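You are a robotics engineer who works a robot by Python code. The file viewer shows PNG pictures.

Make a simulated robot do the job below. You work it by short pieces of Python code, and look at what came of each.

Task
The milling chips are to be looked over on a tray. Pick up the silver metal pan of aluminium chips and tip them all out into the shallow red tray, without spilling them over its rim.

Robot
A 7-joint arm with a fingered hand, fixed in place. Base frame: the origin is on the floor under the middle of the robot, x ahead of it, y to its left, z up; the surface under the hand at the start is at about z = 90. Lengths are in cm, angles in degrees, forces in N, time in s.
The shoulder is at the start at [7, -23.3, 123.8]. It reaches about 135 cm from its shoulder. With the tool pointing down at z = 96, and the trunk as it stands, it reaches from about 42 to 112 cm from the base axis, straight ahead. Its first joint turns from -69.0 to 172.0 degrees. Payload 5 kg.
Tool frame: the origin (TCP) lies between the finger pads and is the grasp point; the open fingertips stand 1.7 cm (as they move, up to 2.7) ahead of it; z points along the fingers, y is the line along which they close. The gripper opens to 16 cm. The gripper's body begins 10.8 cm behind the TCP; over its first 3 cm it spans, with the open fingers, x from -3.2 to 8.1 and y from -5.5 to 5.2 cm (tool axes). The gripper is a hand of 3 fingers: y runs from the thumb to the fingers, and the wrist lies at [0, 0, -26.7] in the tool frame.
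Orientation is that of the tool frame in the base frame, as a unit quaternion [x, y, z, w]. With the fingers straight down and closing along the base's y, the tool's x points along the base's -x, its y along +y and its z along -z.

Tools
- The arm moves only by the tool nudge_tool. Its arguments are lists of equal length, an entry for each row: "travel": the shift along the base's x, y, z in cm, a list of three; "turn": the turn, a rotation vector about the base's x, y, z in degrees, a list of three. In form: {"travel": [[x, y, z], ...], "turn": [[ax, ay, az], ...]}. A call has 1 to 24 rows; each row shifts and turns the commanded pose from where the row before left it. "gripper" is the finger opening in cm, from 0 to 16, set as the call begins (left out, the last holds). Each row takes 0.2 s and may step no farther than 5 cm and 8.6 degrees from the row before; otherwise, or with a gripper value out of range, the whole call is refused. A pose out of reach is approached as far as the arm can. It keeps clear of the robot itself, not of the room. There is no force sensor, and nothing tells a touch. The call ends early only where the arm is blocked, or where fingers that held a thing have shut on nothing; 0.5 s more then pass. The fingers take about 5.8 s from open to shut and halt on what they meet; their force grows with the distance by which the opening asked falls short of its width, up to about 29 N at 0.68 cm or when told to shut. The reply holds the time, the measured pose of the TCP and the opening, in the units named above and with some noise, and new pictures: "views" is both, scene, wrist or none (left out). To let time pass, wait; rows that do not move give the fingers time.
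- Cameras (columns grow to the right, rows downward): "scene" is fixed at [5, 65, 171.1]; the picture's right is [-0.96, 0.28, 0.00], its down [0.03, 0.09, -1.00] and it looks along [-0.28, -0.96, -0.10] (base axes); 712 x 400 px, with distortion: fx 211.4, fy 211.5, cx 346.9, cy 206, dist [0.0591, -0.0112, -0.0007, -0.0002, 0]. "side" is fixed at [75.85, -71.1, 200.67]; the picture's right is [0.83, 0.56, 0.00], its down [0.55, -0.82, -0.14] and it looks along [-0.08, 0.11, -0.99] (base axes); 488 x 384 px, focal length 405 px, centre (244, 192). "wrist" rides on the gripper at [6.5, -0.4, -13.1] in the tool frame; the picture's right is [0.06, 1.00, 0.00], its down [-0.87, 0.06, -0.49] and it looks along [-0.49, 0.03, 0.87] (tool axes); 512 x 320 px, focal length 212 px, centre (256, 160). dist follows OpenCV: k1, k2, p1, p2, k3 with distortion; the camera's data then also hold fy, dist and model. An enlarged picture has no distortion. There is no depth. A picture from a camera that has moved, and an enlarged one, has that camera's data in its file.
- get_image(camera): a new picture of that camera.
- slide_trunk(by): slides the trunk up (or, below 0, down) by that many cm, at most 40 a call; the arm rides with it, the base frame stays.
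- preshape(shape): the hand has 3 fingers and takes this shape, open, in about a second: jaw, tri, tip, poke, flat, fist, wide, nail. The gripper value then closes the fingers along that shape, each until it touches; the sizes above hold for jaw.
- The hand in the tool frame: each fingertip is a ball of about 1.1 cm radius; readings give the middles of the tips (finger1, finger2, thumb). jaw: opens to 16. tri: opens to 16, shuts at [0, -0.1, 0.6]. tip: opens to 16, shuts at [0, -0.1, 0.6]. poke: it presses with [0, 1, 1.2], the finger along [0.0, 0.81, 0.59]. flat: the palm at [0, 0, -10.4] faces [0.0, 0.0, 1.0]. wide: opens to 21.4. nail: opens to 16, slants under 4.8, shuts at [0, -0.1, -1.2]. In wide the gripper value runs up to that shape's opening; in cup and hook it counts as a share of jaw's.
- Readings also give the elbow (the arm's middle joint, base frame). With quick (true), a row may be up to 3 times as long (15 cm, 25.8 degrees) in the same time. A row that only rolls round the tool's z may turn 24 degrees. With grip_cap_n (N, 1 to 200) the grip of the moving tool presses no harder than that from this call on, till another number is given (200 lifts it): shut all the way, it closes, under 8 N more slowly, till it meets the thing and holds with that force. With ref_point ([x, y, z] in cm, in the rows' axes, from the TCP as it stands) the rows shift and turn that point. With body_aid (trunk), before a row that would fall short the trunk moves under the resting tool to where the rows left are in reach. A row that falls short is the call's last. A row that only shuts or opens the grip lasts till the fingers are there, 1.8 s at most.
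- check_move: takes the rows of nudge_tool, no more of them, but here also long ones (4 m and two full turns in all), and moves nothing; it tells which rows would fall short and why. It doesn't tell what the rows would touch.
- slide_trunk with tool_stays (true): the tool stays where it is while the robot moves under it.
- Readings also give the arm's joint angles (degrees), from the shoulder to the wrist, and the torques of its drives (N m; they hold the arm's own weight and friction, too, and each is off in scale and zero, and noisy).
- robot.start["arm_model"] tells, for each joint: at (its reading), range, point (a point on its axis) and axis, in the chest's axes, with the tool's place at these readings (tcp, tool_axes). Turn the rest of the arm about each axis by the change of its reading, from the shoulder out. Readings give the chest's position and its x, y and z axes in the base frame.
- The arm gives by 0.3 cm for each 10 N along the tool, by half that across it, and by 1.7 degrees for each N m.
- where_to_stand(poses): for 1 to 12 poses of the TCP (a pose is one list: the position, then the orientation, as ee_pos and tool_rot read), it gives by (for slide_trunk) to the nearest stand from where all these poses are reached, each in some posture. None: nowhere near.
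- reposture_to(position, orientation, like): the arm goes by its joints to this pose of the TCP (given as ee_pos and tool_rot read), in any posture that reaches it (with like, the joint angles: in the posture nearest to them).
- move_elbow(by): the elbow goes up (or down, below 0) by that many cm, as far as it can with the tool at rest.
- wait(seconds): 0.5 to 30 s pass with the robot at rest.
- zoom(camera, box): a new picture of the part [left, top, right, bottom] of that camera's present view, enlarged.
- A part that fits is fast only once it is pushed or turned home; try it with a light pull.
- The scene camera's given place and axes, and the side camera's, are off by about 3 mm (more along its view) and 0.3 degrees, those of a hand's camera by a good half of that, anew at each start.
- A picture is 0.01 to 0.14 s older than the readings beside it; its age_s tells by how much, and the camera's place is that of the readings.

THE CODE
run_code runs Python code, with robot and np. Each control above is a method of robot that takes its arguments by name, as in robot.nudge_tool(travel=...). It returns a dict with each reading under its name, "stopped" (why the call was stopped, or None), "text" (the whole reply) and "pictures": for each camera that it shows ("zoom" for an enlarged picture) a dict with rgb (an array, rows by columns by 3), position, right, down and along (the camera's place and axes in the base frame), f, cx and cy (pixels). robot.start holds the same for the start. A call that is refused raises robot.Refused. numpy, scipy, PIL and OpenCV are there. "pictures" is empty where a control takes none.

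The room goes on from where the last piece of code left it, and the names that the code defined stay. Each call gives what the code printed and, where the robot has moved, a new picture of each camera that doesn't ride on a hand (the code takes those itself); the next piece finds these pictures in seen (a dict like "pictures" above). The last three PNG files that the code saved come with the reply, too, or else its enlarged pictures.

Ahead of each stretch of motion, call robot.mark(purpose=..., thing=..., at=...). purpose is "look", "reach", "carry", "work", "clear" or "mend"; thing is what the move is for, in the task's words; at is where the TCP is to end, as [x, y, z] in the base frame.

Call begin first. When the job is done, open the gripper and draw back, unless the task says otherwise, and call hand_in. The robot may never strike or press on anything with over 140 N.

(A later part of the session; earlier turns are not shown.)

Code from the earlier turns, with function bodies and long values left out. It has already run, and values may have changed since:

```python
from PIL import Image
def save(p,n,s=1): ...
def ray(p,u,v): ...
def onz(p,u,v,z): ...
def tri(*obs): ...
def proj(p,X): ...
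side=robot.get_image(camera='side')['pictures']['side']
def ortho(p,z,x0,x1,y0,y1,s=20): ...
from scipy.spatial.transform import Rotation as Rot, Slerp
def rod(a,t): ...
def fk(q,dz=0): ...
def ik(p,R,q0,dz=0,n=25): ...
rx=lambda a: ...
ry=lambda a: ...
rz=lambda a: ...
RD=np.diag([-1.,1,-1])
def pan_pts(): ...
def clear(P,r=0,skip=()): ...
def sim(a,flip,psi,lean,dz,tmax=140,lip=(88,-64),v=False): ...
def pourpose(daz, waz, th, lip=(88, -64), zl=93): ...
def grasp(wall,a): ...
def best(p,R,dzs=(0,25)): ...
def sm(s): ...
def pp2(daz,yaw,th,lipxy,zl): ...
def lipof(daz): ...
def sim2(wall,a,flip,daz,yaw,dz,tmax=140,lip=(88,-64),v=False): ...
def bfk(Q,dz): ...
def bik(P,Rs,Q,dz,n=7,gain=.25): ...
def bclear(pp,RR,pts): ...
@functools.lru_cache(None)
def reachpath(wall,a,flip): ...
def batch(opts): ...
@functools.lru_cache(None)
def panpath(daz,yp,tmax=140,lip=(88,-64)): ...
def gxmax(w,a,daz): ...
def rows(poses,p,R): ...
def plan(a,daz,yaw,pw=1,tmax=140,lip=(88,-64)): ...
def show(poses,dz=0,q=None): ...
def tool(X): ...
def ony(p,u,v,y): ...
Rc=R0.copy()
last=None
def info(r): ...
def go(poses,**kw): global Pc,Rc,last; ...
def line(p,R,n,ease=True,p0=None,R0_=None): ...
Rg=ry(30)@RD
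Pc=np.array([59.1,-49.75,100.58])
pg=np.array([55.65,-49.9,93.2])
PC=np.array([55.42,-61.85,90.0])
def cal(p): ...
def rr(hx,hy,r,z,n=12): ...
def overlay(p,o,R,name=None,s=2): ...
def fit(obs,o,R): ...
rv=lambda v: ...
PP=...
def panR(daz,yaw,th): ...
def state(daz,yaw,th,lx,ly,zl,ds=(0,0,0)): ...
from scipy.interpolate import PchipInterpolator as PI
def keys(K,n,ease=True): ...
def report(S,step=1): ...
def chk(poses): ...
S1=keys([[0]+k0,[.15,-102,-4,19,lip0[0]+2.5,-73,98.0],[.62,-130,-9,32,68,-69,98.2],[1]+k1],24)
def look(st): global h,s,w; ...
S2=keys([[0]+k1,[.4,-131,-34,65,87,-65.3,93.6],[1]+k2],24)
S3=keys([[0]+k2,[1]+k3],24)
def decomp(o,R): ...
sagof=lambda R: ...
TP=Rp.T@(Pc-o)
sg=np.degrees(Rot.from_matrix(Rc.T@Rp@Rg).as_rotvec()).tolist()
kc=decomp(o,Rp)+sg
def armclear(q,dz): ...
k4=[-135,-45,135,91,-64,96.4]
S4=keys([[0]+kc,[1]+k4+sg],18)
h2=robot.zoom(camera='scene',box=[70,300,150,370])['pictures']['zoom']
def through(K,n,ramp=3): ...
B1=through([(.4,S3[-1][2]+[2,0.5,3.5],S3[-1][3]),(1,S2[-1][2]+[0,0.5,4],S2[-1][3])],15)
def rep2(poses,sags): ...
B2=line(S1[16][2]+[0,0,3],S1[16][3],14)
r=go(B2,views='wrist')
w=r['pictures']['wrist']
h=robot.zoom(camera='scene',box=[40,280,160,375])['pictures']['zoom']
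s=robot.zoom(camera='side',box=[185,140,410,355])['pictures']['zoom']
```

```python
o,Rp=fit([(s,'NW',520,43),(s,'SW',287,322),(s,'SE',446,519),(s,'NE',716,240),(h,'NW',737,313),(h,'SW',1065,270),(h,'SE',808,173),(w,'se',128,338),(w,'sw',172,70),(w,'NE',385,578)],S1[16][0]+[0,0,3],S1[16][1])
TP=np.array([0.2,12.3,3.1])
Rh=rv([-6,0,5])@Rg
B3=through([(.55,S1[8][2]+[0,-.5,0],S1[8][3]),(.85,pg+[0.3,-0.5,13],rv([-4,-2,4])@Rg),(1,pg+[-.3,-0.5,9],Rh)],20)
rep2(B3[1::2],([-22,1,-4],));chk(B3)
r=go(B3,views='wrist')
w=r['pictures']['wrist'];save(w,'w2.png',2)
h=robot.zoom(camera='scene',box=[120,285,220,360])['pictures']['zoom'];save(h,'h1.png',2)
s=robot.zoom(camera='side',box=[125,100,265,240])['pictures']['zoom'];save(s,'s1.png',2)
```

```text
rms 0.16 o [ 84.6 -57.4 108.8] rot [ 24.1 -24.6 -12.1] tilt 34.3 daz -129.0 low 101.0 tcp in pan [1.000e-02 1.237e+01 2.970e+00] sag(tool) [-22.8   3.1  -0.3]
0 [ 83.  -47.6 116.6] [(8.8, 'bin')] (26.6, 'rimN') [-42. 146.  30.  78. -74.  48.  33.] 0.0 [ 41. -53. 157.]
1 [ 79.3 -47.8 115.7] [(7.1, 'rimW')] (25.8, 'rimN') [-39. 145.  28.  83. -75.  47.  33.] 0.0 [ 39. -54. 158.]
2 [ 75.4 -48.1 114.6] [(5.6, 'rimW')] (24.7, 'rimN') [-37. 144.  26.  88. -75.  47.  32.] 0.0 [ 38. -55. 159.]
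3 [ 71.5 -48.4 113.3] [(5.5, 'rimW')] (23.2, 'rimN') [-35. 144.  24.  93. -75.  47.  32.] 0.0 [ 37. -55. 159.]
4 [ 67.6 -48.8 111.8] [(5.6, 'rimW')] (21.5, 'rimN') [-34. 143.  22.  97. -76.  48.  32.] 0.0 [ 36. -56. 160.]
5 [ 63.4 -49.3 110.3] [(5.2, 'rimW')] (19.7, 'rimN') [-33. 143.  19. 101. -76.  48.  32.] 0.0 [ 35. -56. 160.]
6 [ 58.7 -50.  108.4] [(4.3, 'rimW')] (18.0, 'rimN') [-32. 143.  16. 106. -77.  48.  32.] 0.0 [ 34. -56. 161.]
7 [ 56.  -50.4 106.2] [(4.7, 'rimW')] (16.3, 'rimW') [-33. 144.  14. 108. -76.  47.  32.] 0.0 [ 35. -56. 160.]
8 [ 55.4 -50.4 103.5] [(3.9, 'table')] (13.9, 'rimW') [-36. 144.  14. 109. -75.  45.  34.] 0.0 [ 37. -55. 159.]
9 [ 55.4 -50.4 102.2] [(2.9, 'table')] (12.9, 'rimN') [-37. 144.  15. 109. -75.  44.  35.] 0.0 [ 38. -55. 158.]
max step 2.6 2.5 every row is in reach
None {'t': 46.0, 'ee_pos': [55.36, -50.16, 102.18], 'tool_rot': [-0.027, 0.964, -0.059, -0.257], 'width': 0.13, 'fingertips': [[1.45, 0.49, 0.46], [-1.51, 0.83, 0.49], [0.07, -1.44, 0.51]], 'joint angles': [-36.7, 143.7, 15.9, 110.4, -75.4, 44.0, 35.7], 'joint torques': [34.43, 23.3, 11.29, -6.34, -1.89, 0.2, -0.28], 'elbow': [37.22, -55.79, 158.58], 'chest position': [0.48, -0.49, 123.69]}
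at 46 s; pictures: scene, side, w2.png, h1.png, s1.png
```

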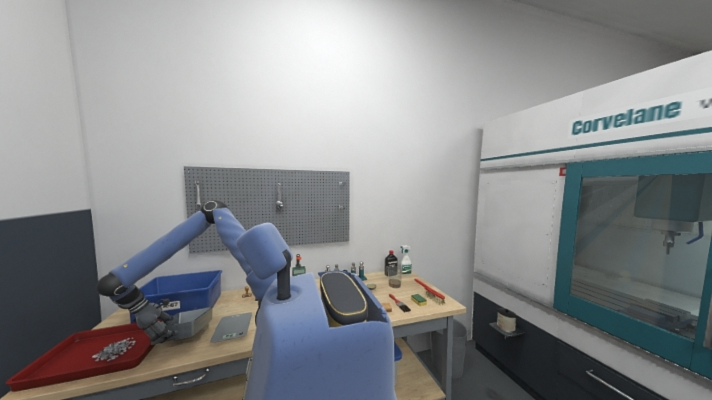

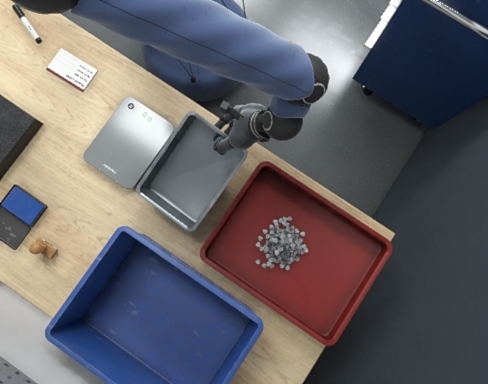

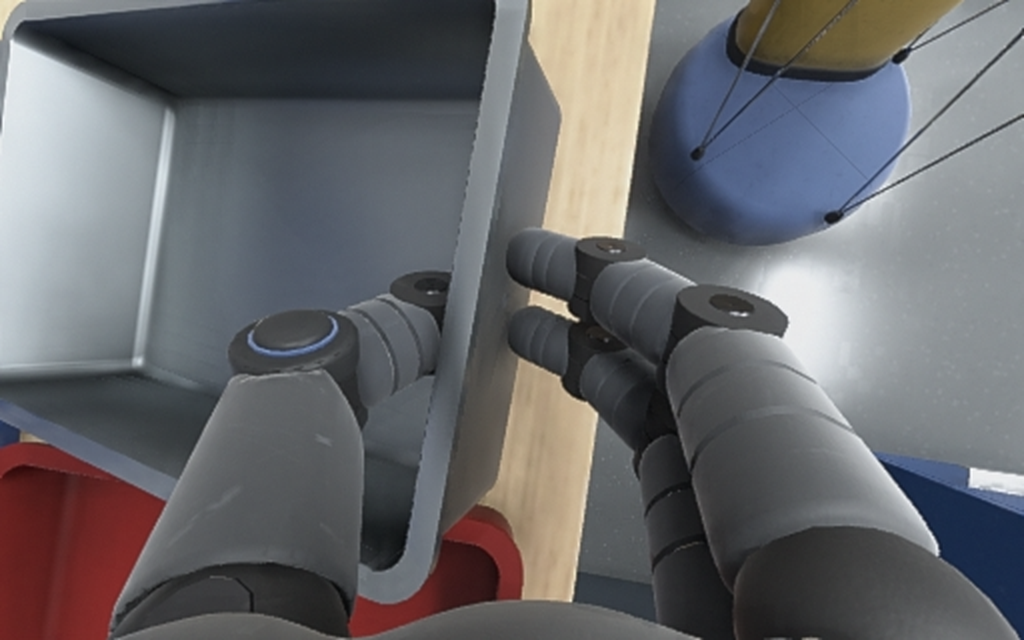

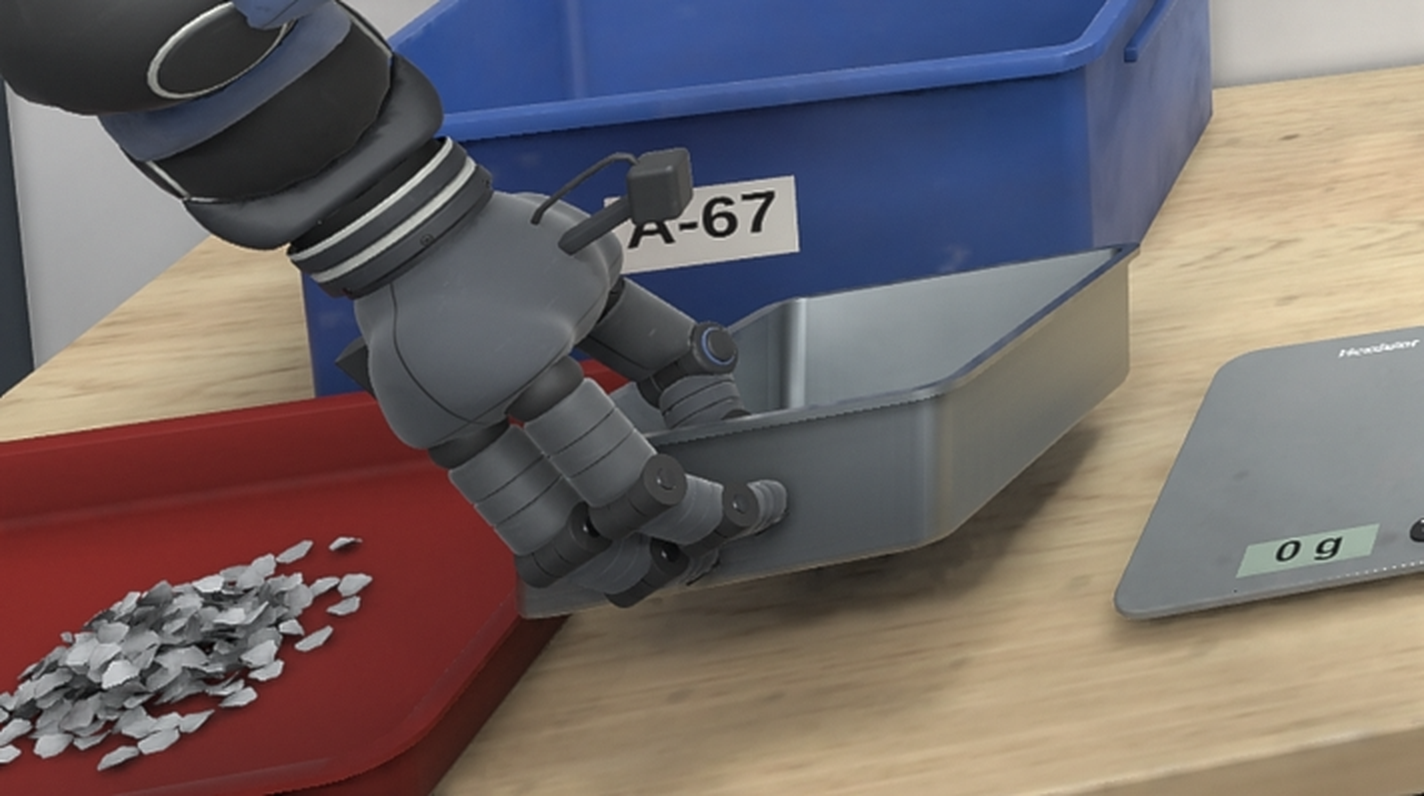

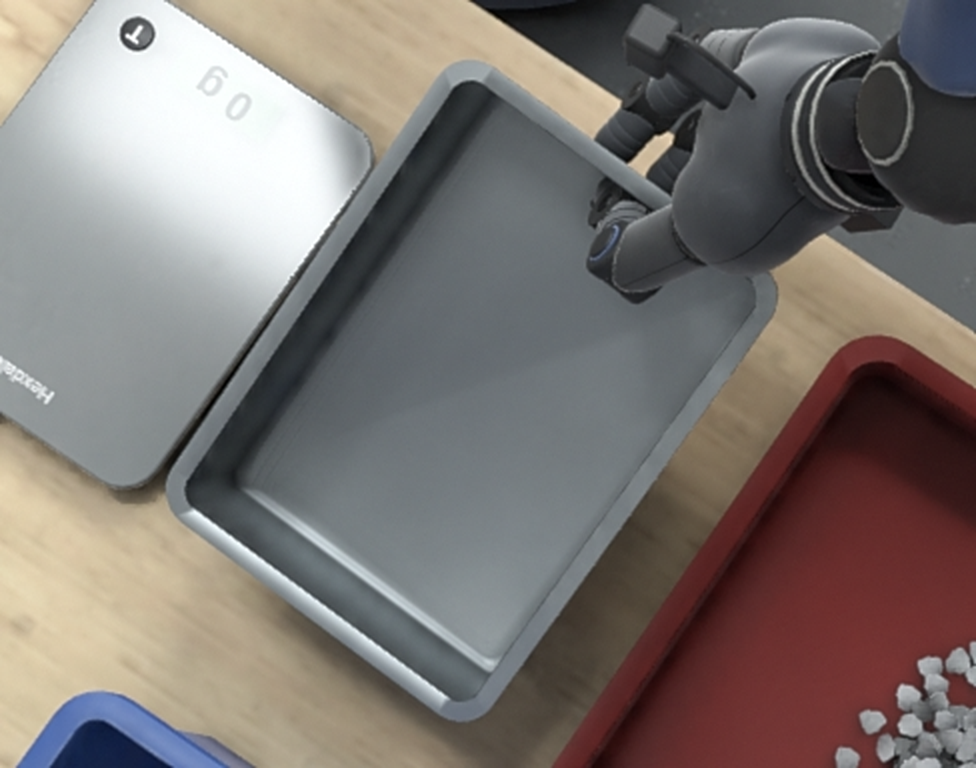

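```python
o,Rp=fit([(s,'NW',468,70),(s,'SW',176,498),(s,'SE',465,711),(s,'NE',765,287),(h,'NW',945,385),(h,'SW',1130,246),(h,'SE',793,298),(h,'nw',938,542),(w,'sw',172,102),(w,'se',137,364),(w,'SW',20,20),(w,'NE',400,588)],PC+[0,0,5],rx(14))
sg=np.degrees(Rot.from_matrix(Rc.T@Rp@Rg).as_rotvec());print(sg)
Rf=ry(-np.clip(sg[1],-2,2))@Rg
pf=np.array([55.4,-49.9,93.05])
B4=through([(.35,np.array([55.4,-51.0,99.0]),rv([-5,0,5.5])@Rf),(1,pf,Rf)],13)
chk(B4)
robot.mark(purpose='carry',thing='emptied silver metal pan, back to its place',at=pf.tolist())
r=go(B4,views='wrist')
w=r['pictures']['wrist'];save(w,'w2.png',2)
h=robot.zoom(camera='scene',box=[120,295,220,370])['pictures']['zoom'];overlay(h,PC,np.eye(3),'h1.png')
s=robot.zoom(camera='side',box=[125,100,265,240])['pictures']['zoom'];overlay(s,PC,np.eye(3),'s1.png');
```

```text
rms 0.21 o [ 54.5 -61.2  95.9] rot [15.1  1.8 -2.6] tilt 15.2 daz -82.0 low 92.7 tcp in pan [ 0.22 12.29  3.17] sag(tool) [-21.7   1.5  -4.2]
[-22.07802374   1.29708137  -4.1328935 ]
max step 0.9 1.4 every row is in reach
None {'t': 48.9, 'ee_pos': [55.55, -49.89, 93.24], 'tool_rot': [0.003, 0.969, 0.0, -0.246], 'width': 0.17, 'fingertips': [[1.48, 0.7, 0.42], [-1.42, 0.72, 0.44], [0.04, -1.21, 0.4]], 'joint angles': [-43.2, 137.2, 17.2, 109.2, -68.3, 40.5, 41.5], 'joint torques': [31.12, 21.88, 11.75, -3.31, -0.69, 0.66, -0.38], 'elbow': [38.3, -60.49, 151.95], 'chest position': [0.46, -0.54, 123.79]}
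at 49 s; pictures: scene, side, w2.png, h1.png, s1.png
```

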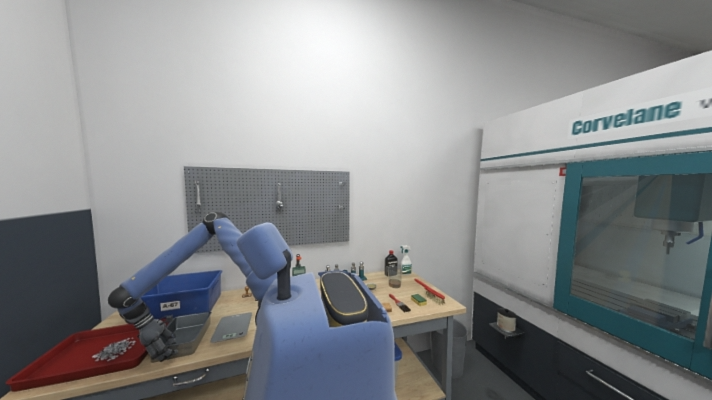

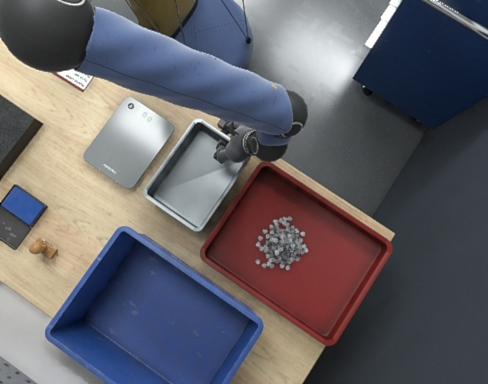

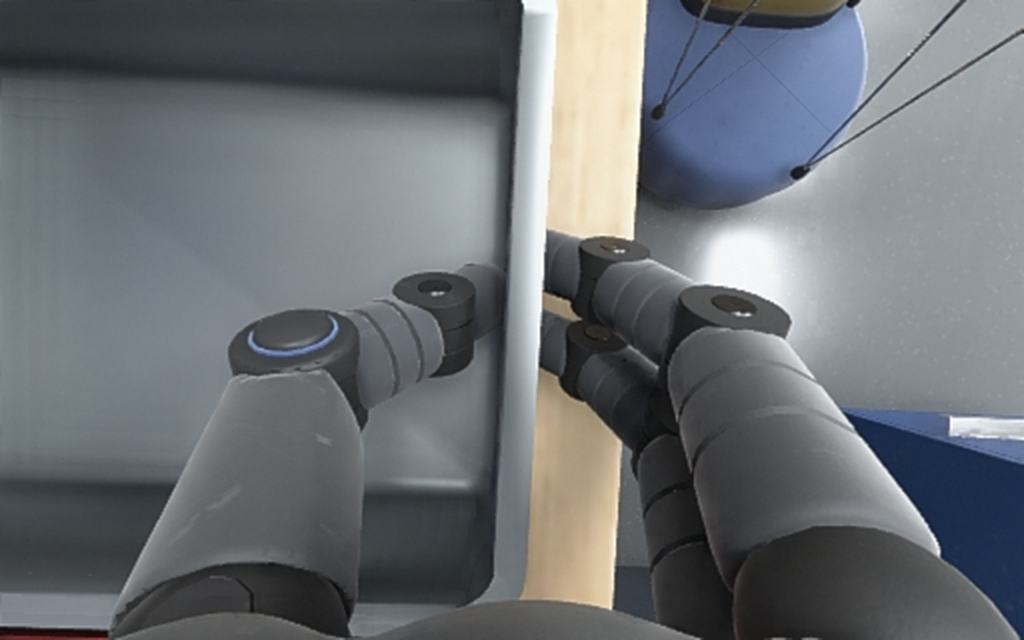

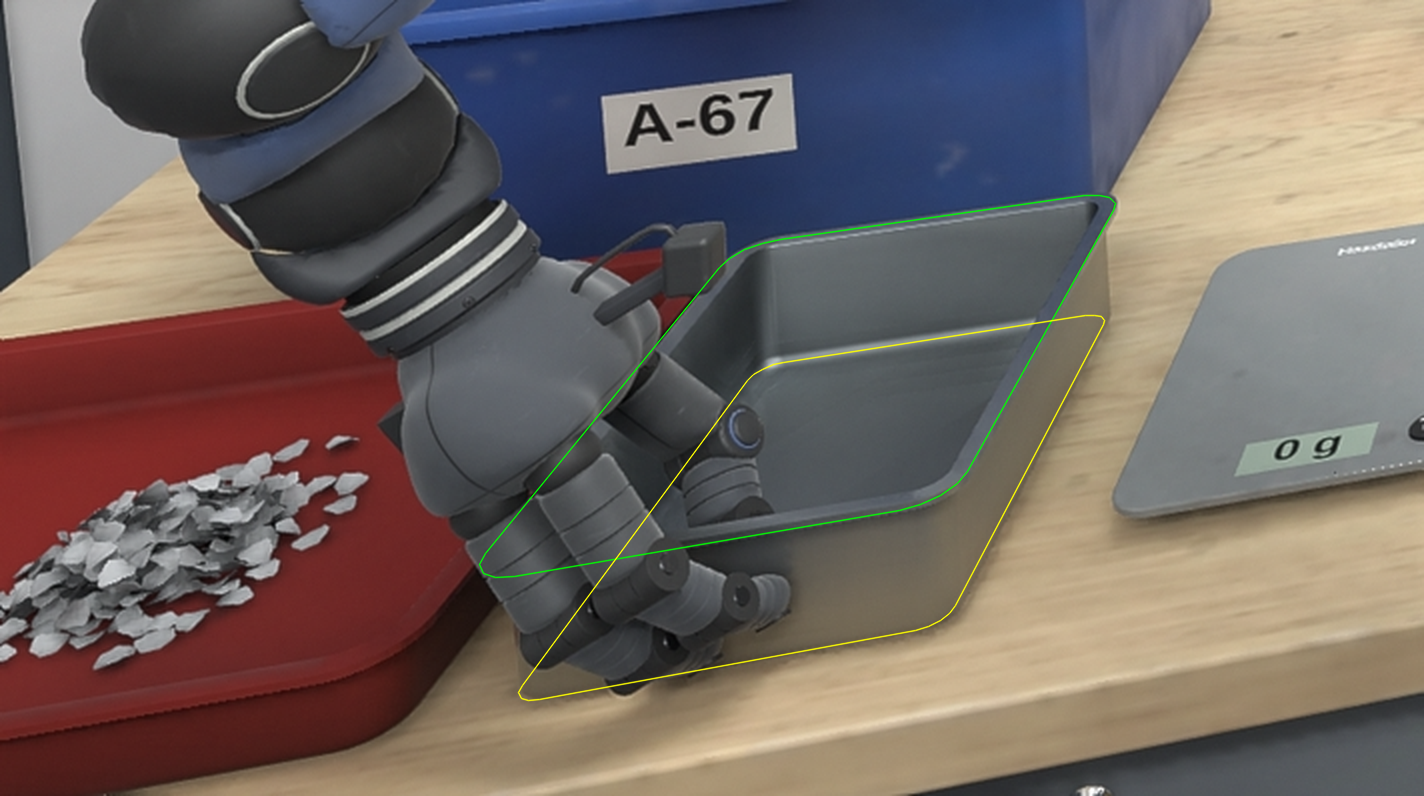

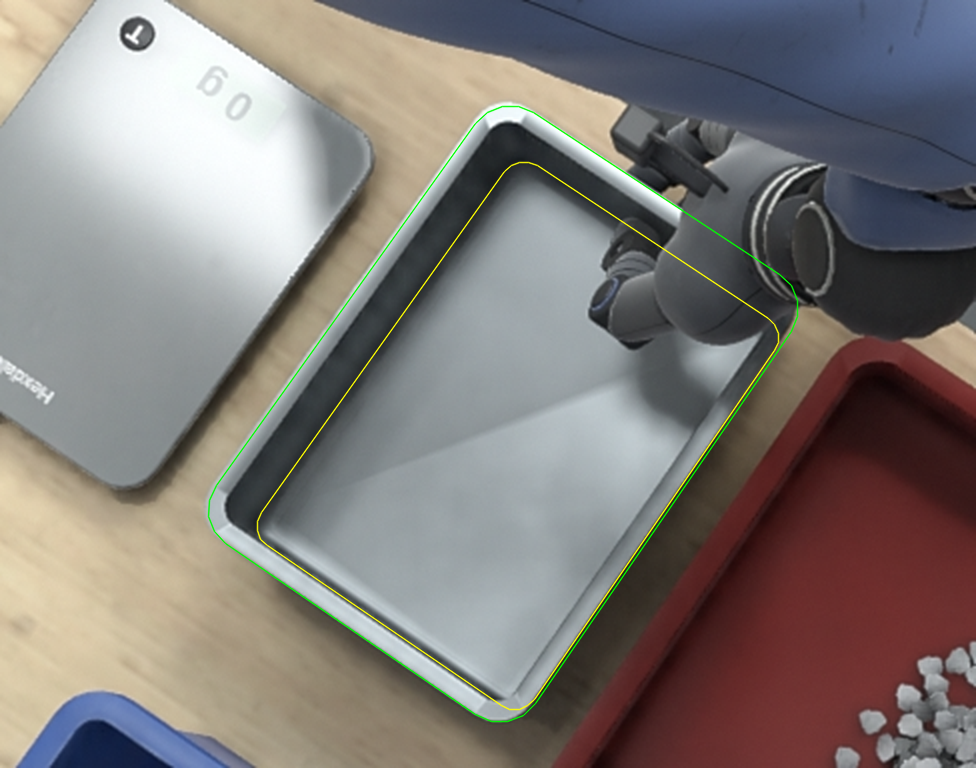

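```python
pe=np.array([57.5,-49.7,117.0])
robot.mark(purpose='clear',thing='silver metal pan',at=pe.tolist())
r=go([(Pc,Rc)],gripper=4)
B5=through([(.35,np.array([56.3,-49.7,101.5]),Rf),(1,pe,ry(10)@RD)],16);chk(B5)
r=go(B5,gripper=14)
h=robot.zoom(camera='scene',box=[0,265,260,400])['pictures']['zoom'];save(h,'h1.png',2)
s=robot.zoom(camera='side',box=[130,105,410,355])['pictures']['zoom'];save(s,'s1.png',2)
e=robot.get_image(camera='side')['pictures']['side']
Image.fromarray(np.hstack([side['rgb'],e['rgb']]).astype('uint8')).resize((1952,768),Image.LANCZOS).save('cmp.png')
```

```text
None {'t': 50.4, 'ee_pos': [55.57, -49.96, 92.92], 'tool_rot': [0.002, 0.969, 0.0, -0.246], 'width': 3.93, 'fingertips': [[1.55, 2.96, 0.72], [-1.53, 3.08, 0.58], [0.04, -3.19, 0.6]], 'joint angles': [-43.4, 137.2, 17.2, 109.2, -68.1, 40.4, 41.5], 'joint torques': [34.5, 20.47, 12.4, -3.12, -1.19, 0.36, -0.31], 'elbow': [38.59, -60.73, 151.7], 'chest position': [0.62, -0.64, 123.68]}
max step 1.8 3.1 every row is in reach
None {'t': 54.0, 'ee_pos': [57.45, -49.56, 116.91], 'tool_rot': [0.001, 0.996, 0.001, -0.088], 'width': 13.91, 'fingertips': [[1.55, 8.05, 0.61], [-1.55, 7.96, 0.62], [0.0, -8.27, 0.45]], 'joint angles': [-14.9, 138.4, 14.3, 113.0, -71.9, 45.6, 39.5], 'joint torques': [23.91, 28.57, 12.92, -7.48, -0.7, -0.09, -0.36], 'elbow': [21.75, -59.87, 164.03], 'chest position': [0.42, -0.58, 123.71]}
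at 54 s; pictures: scene, side, h1.png, s1.png, cmp.png
```

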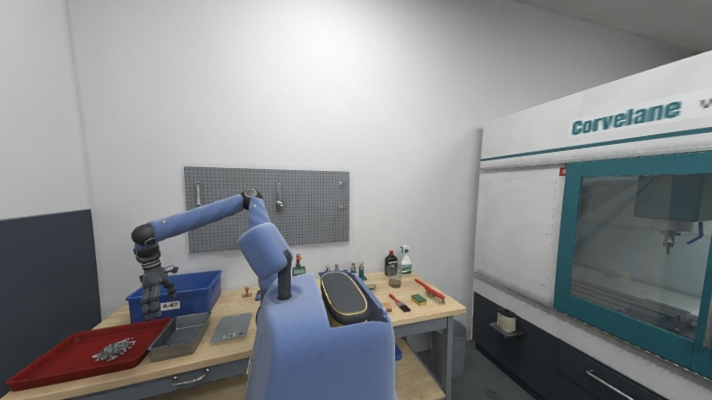

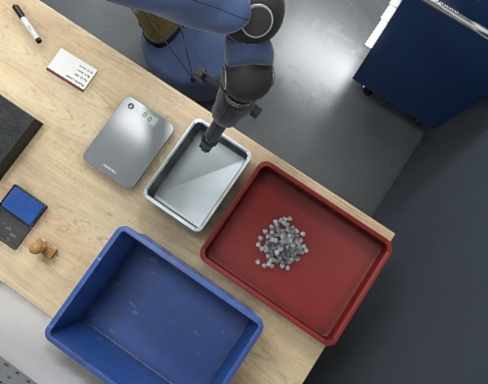

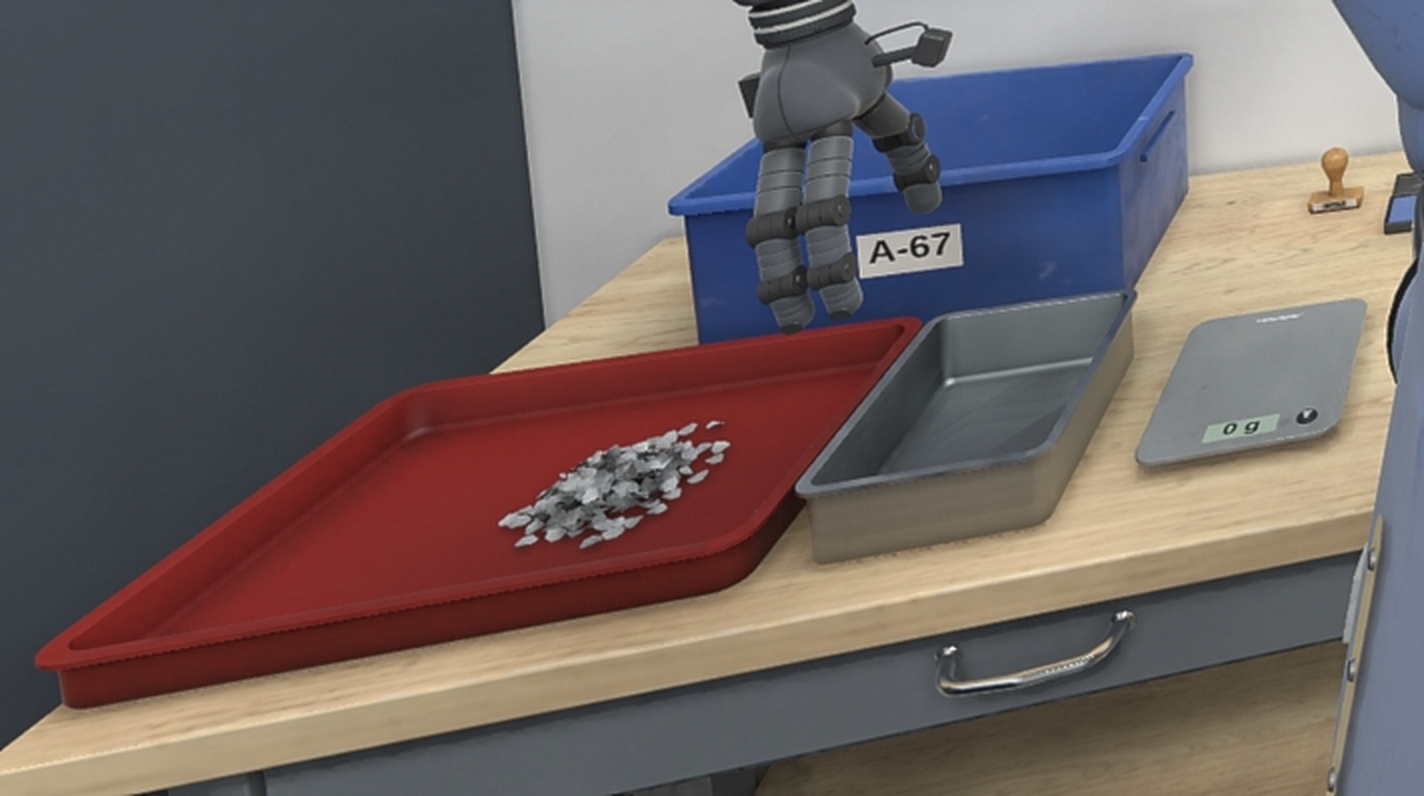

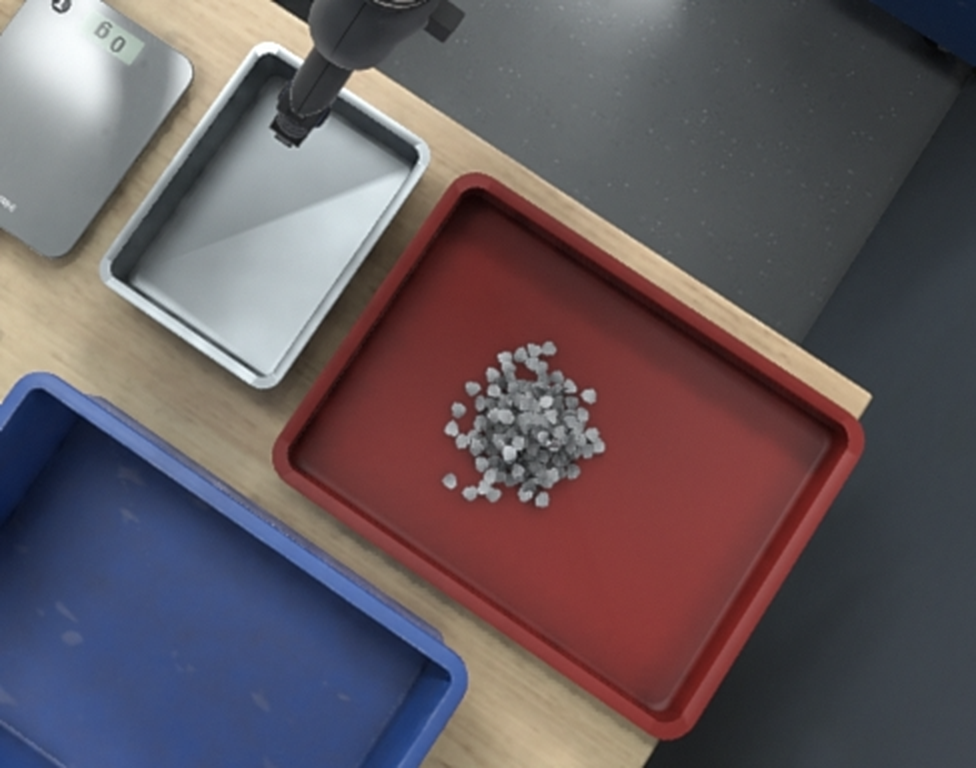

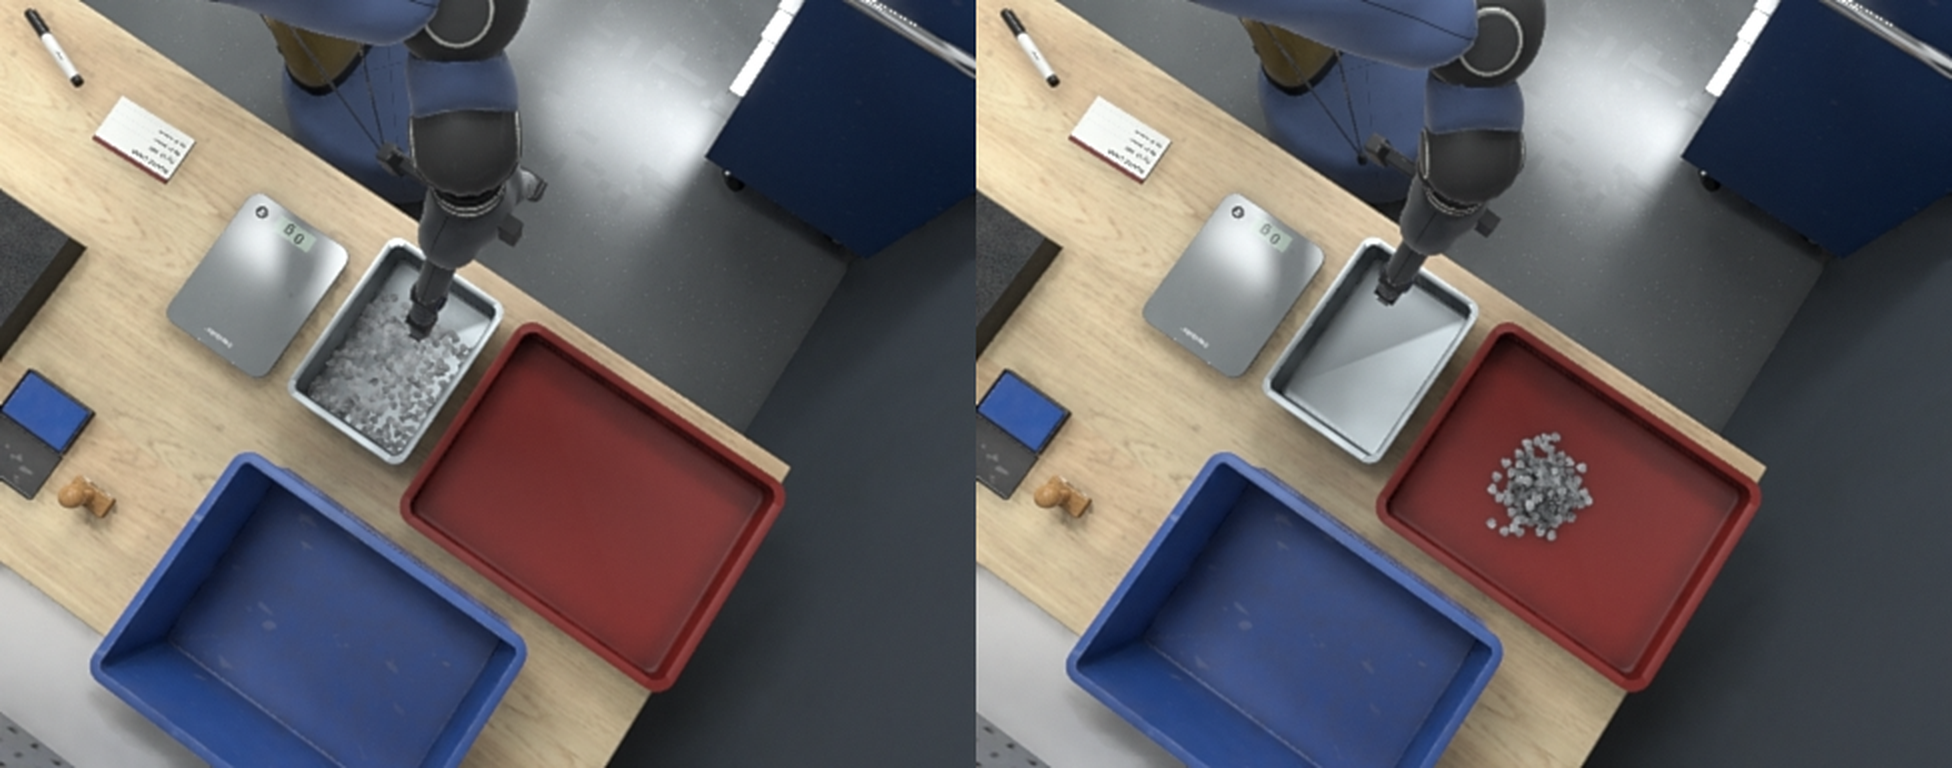

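Request:
hand_in()

```text
Handed in.
```

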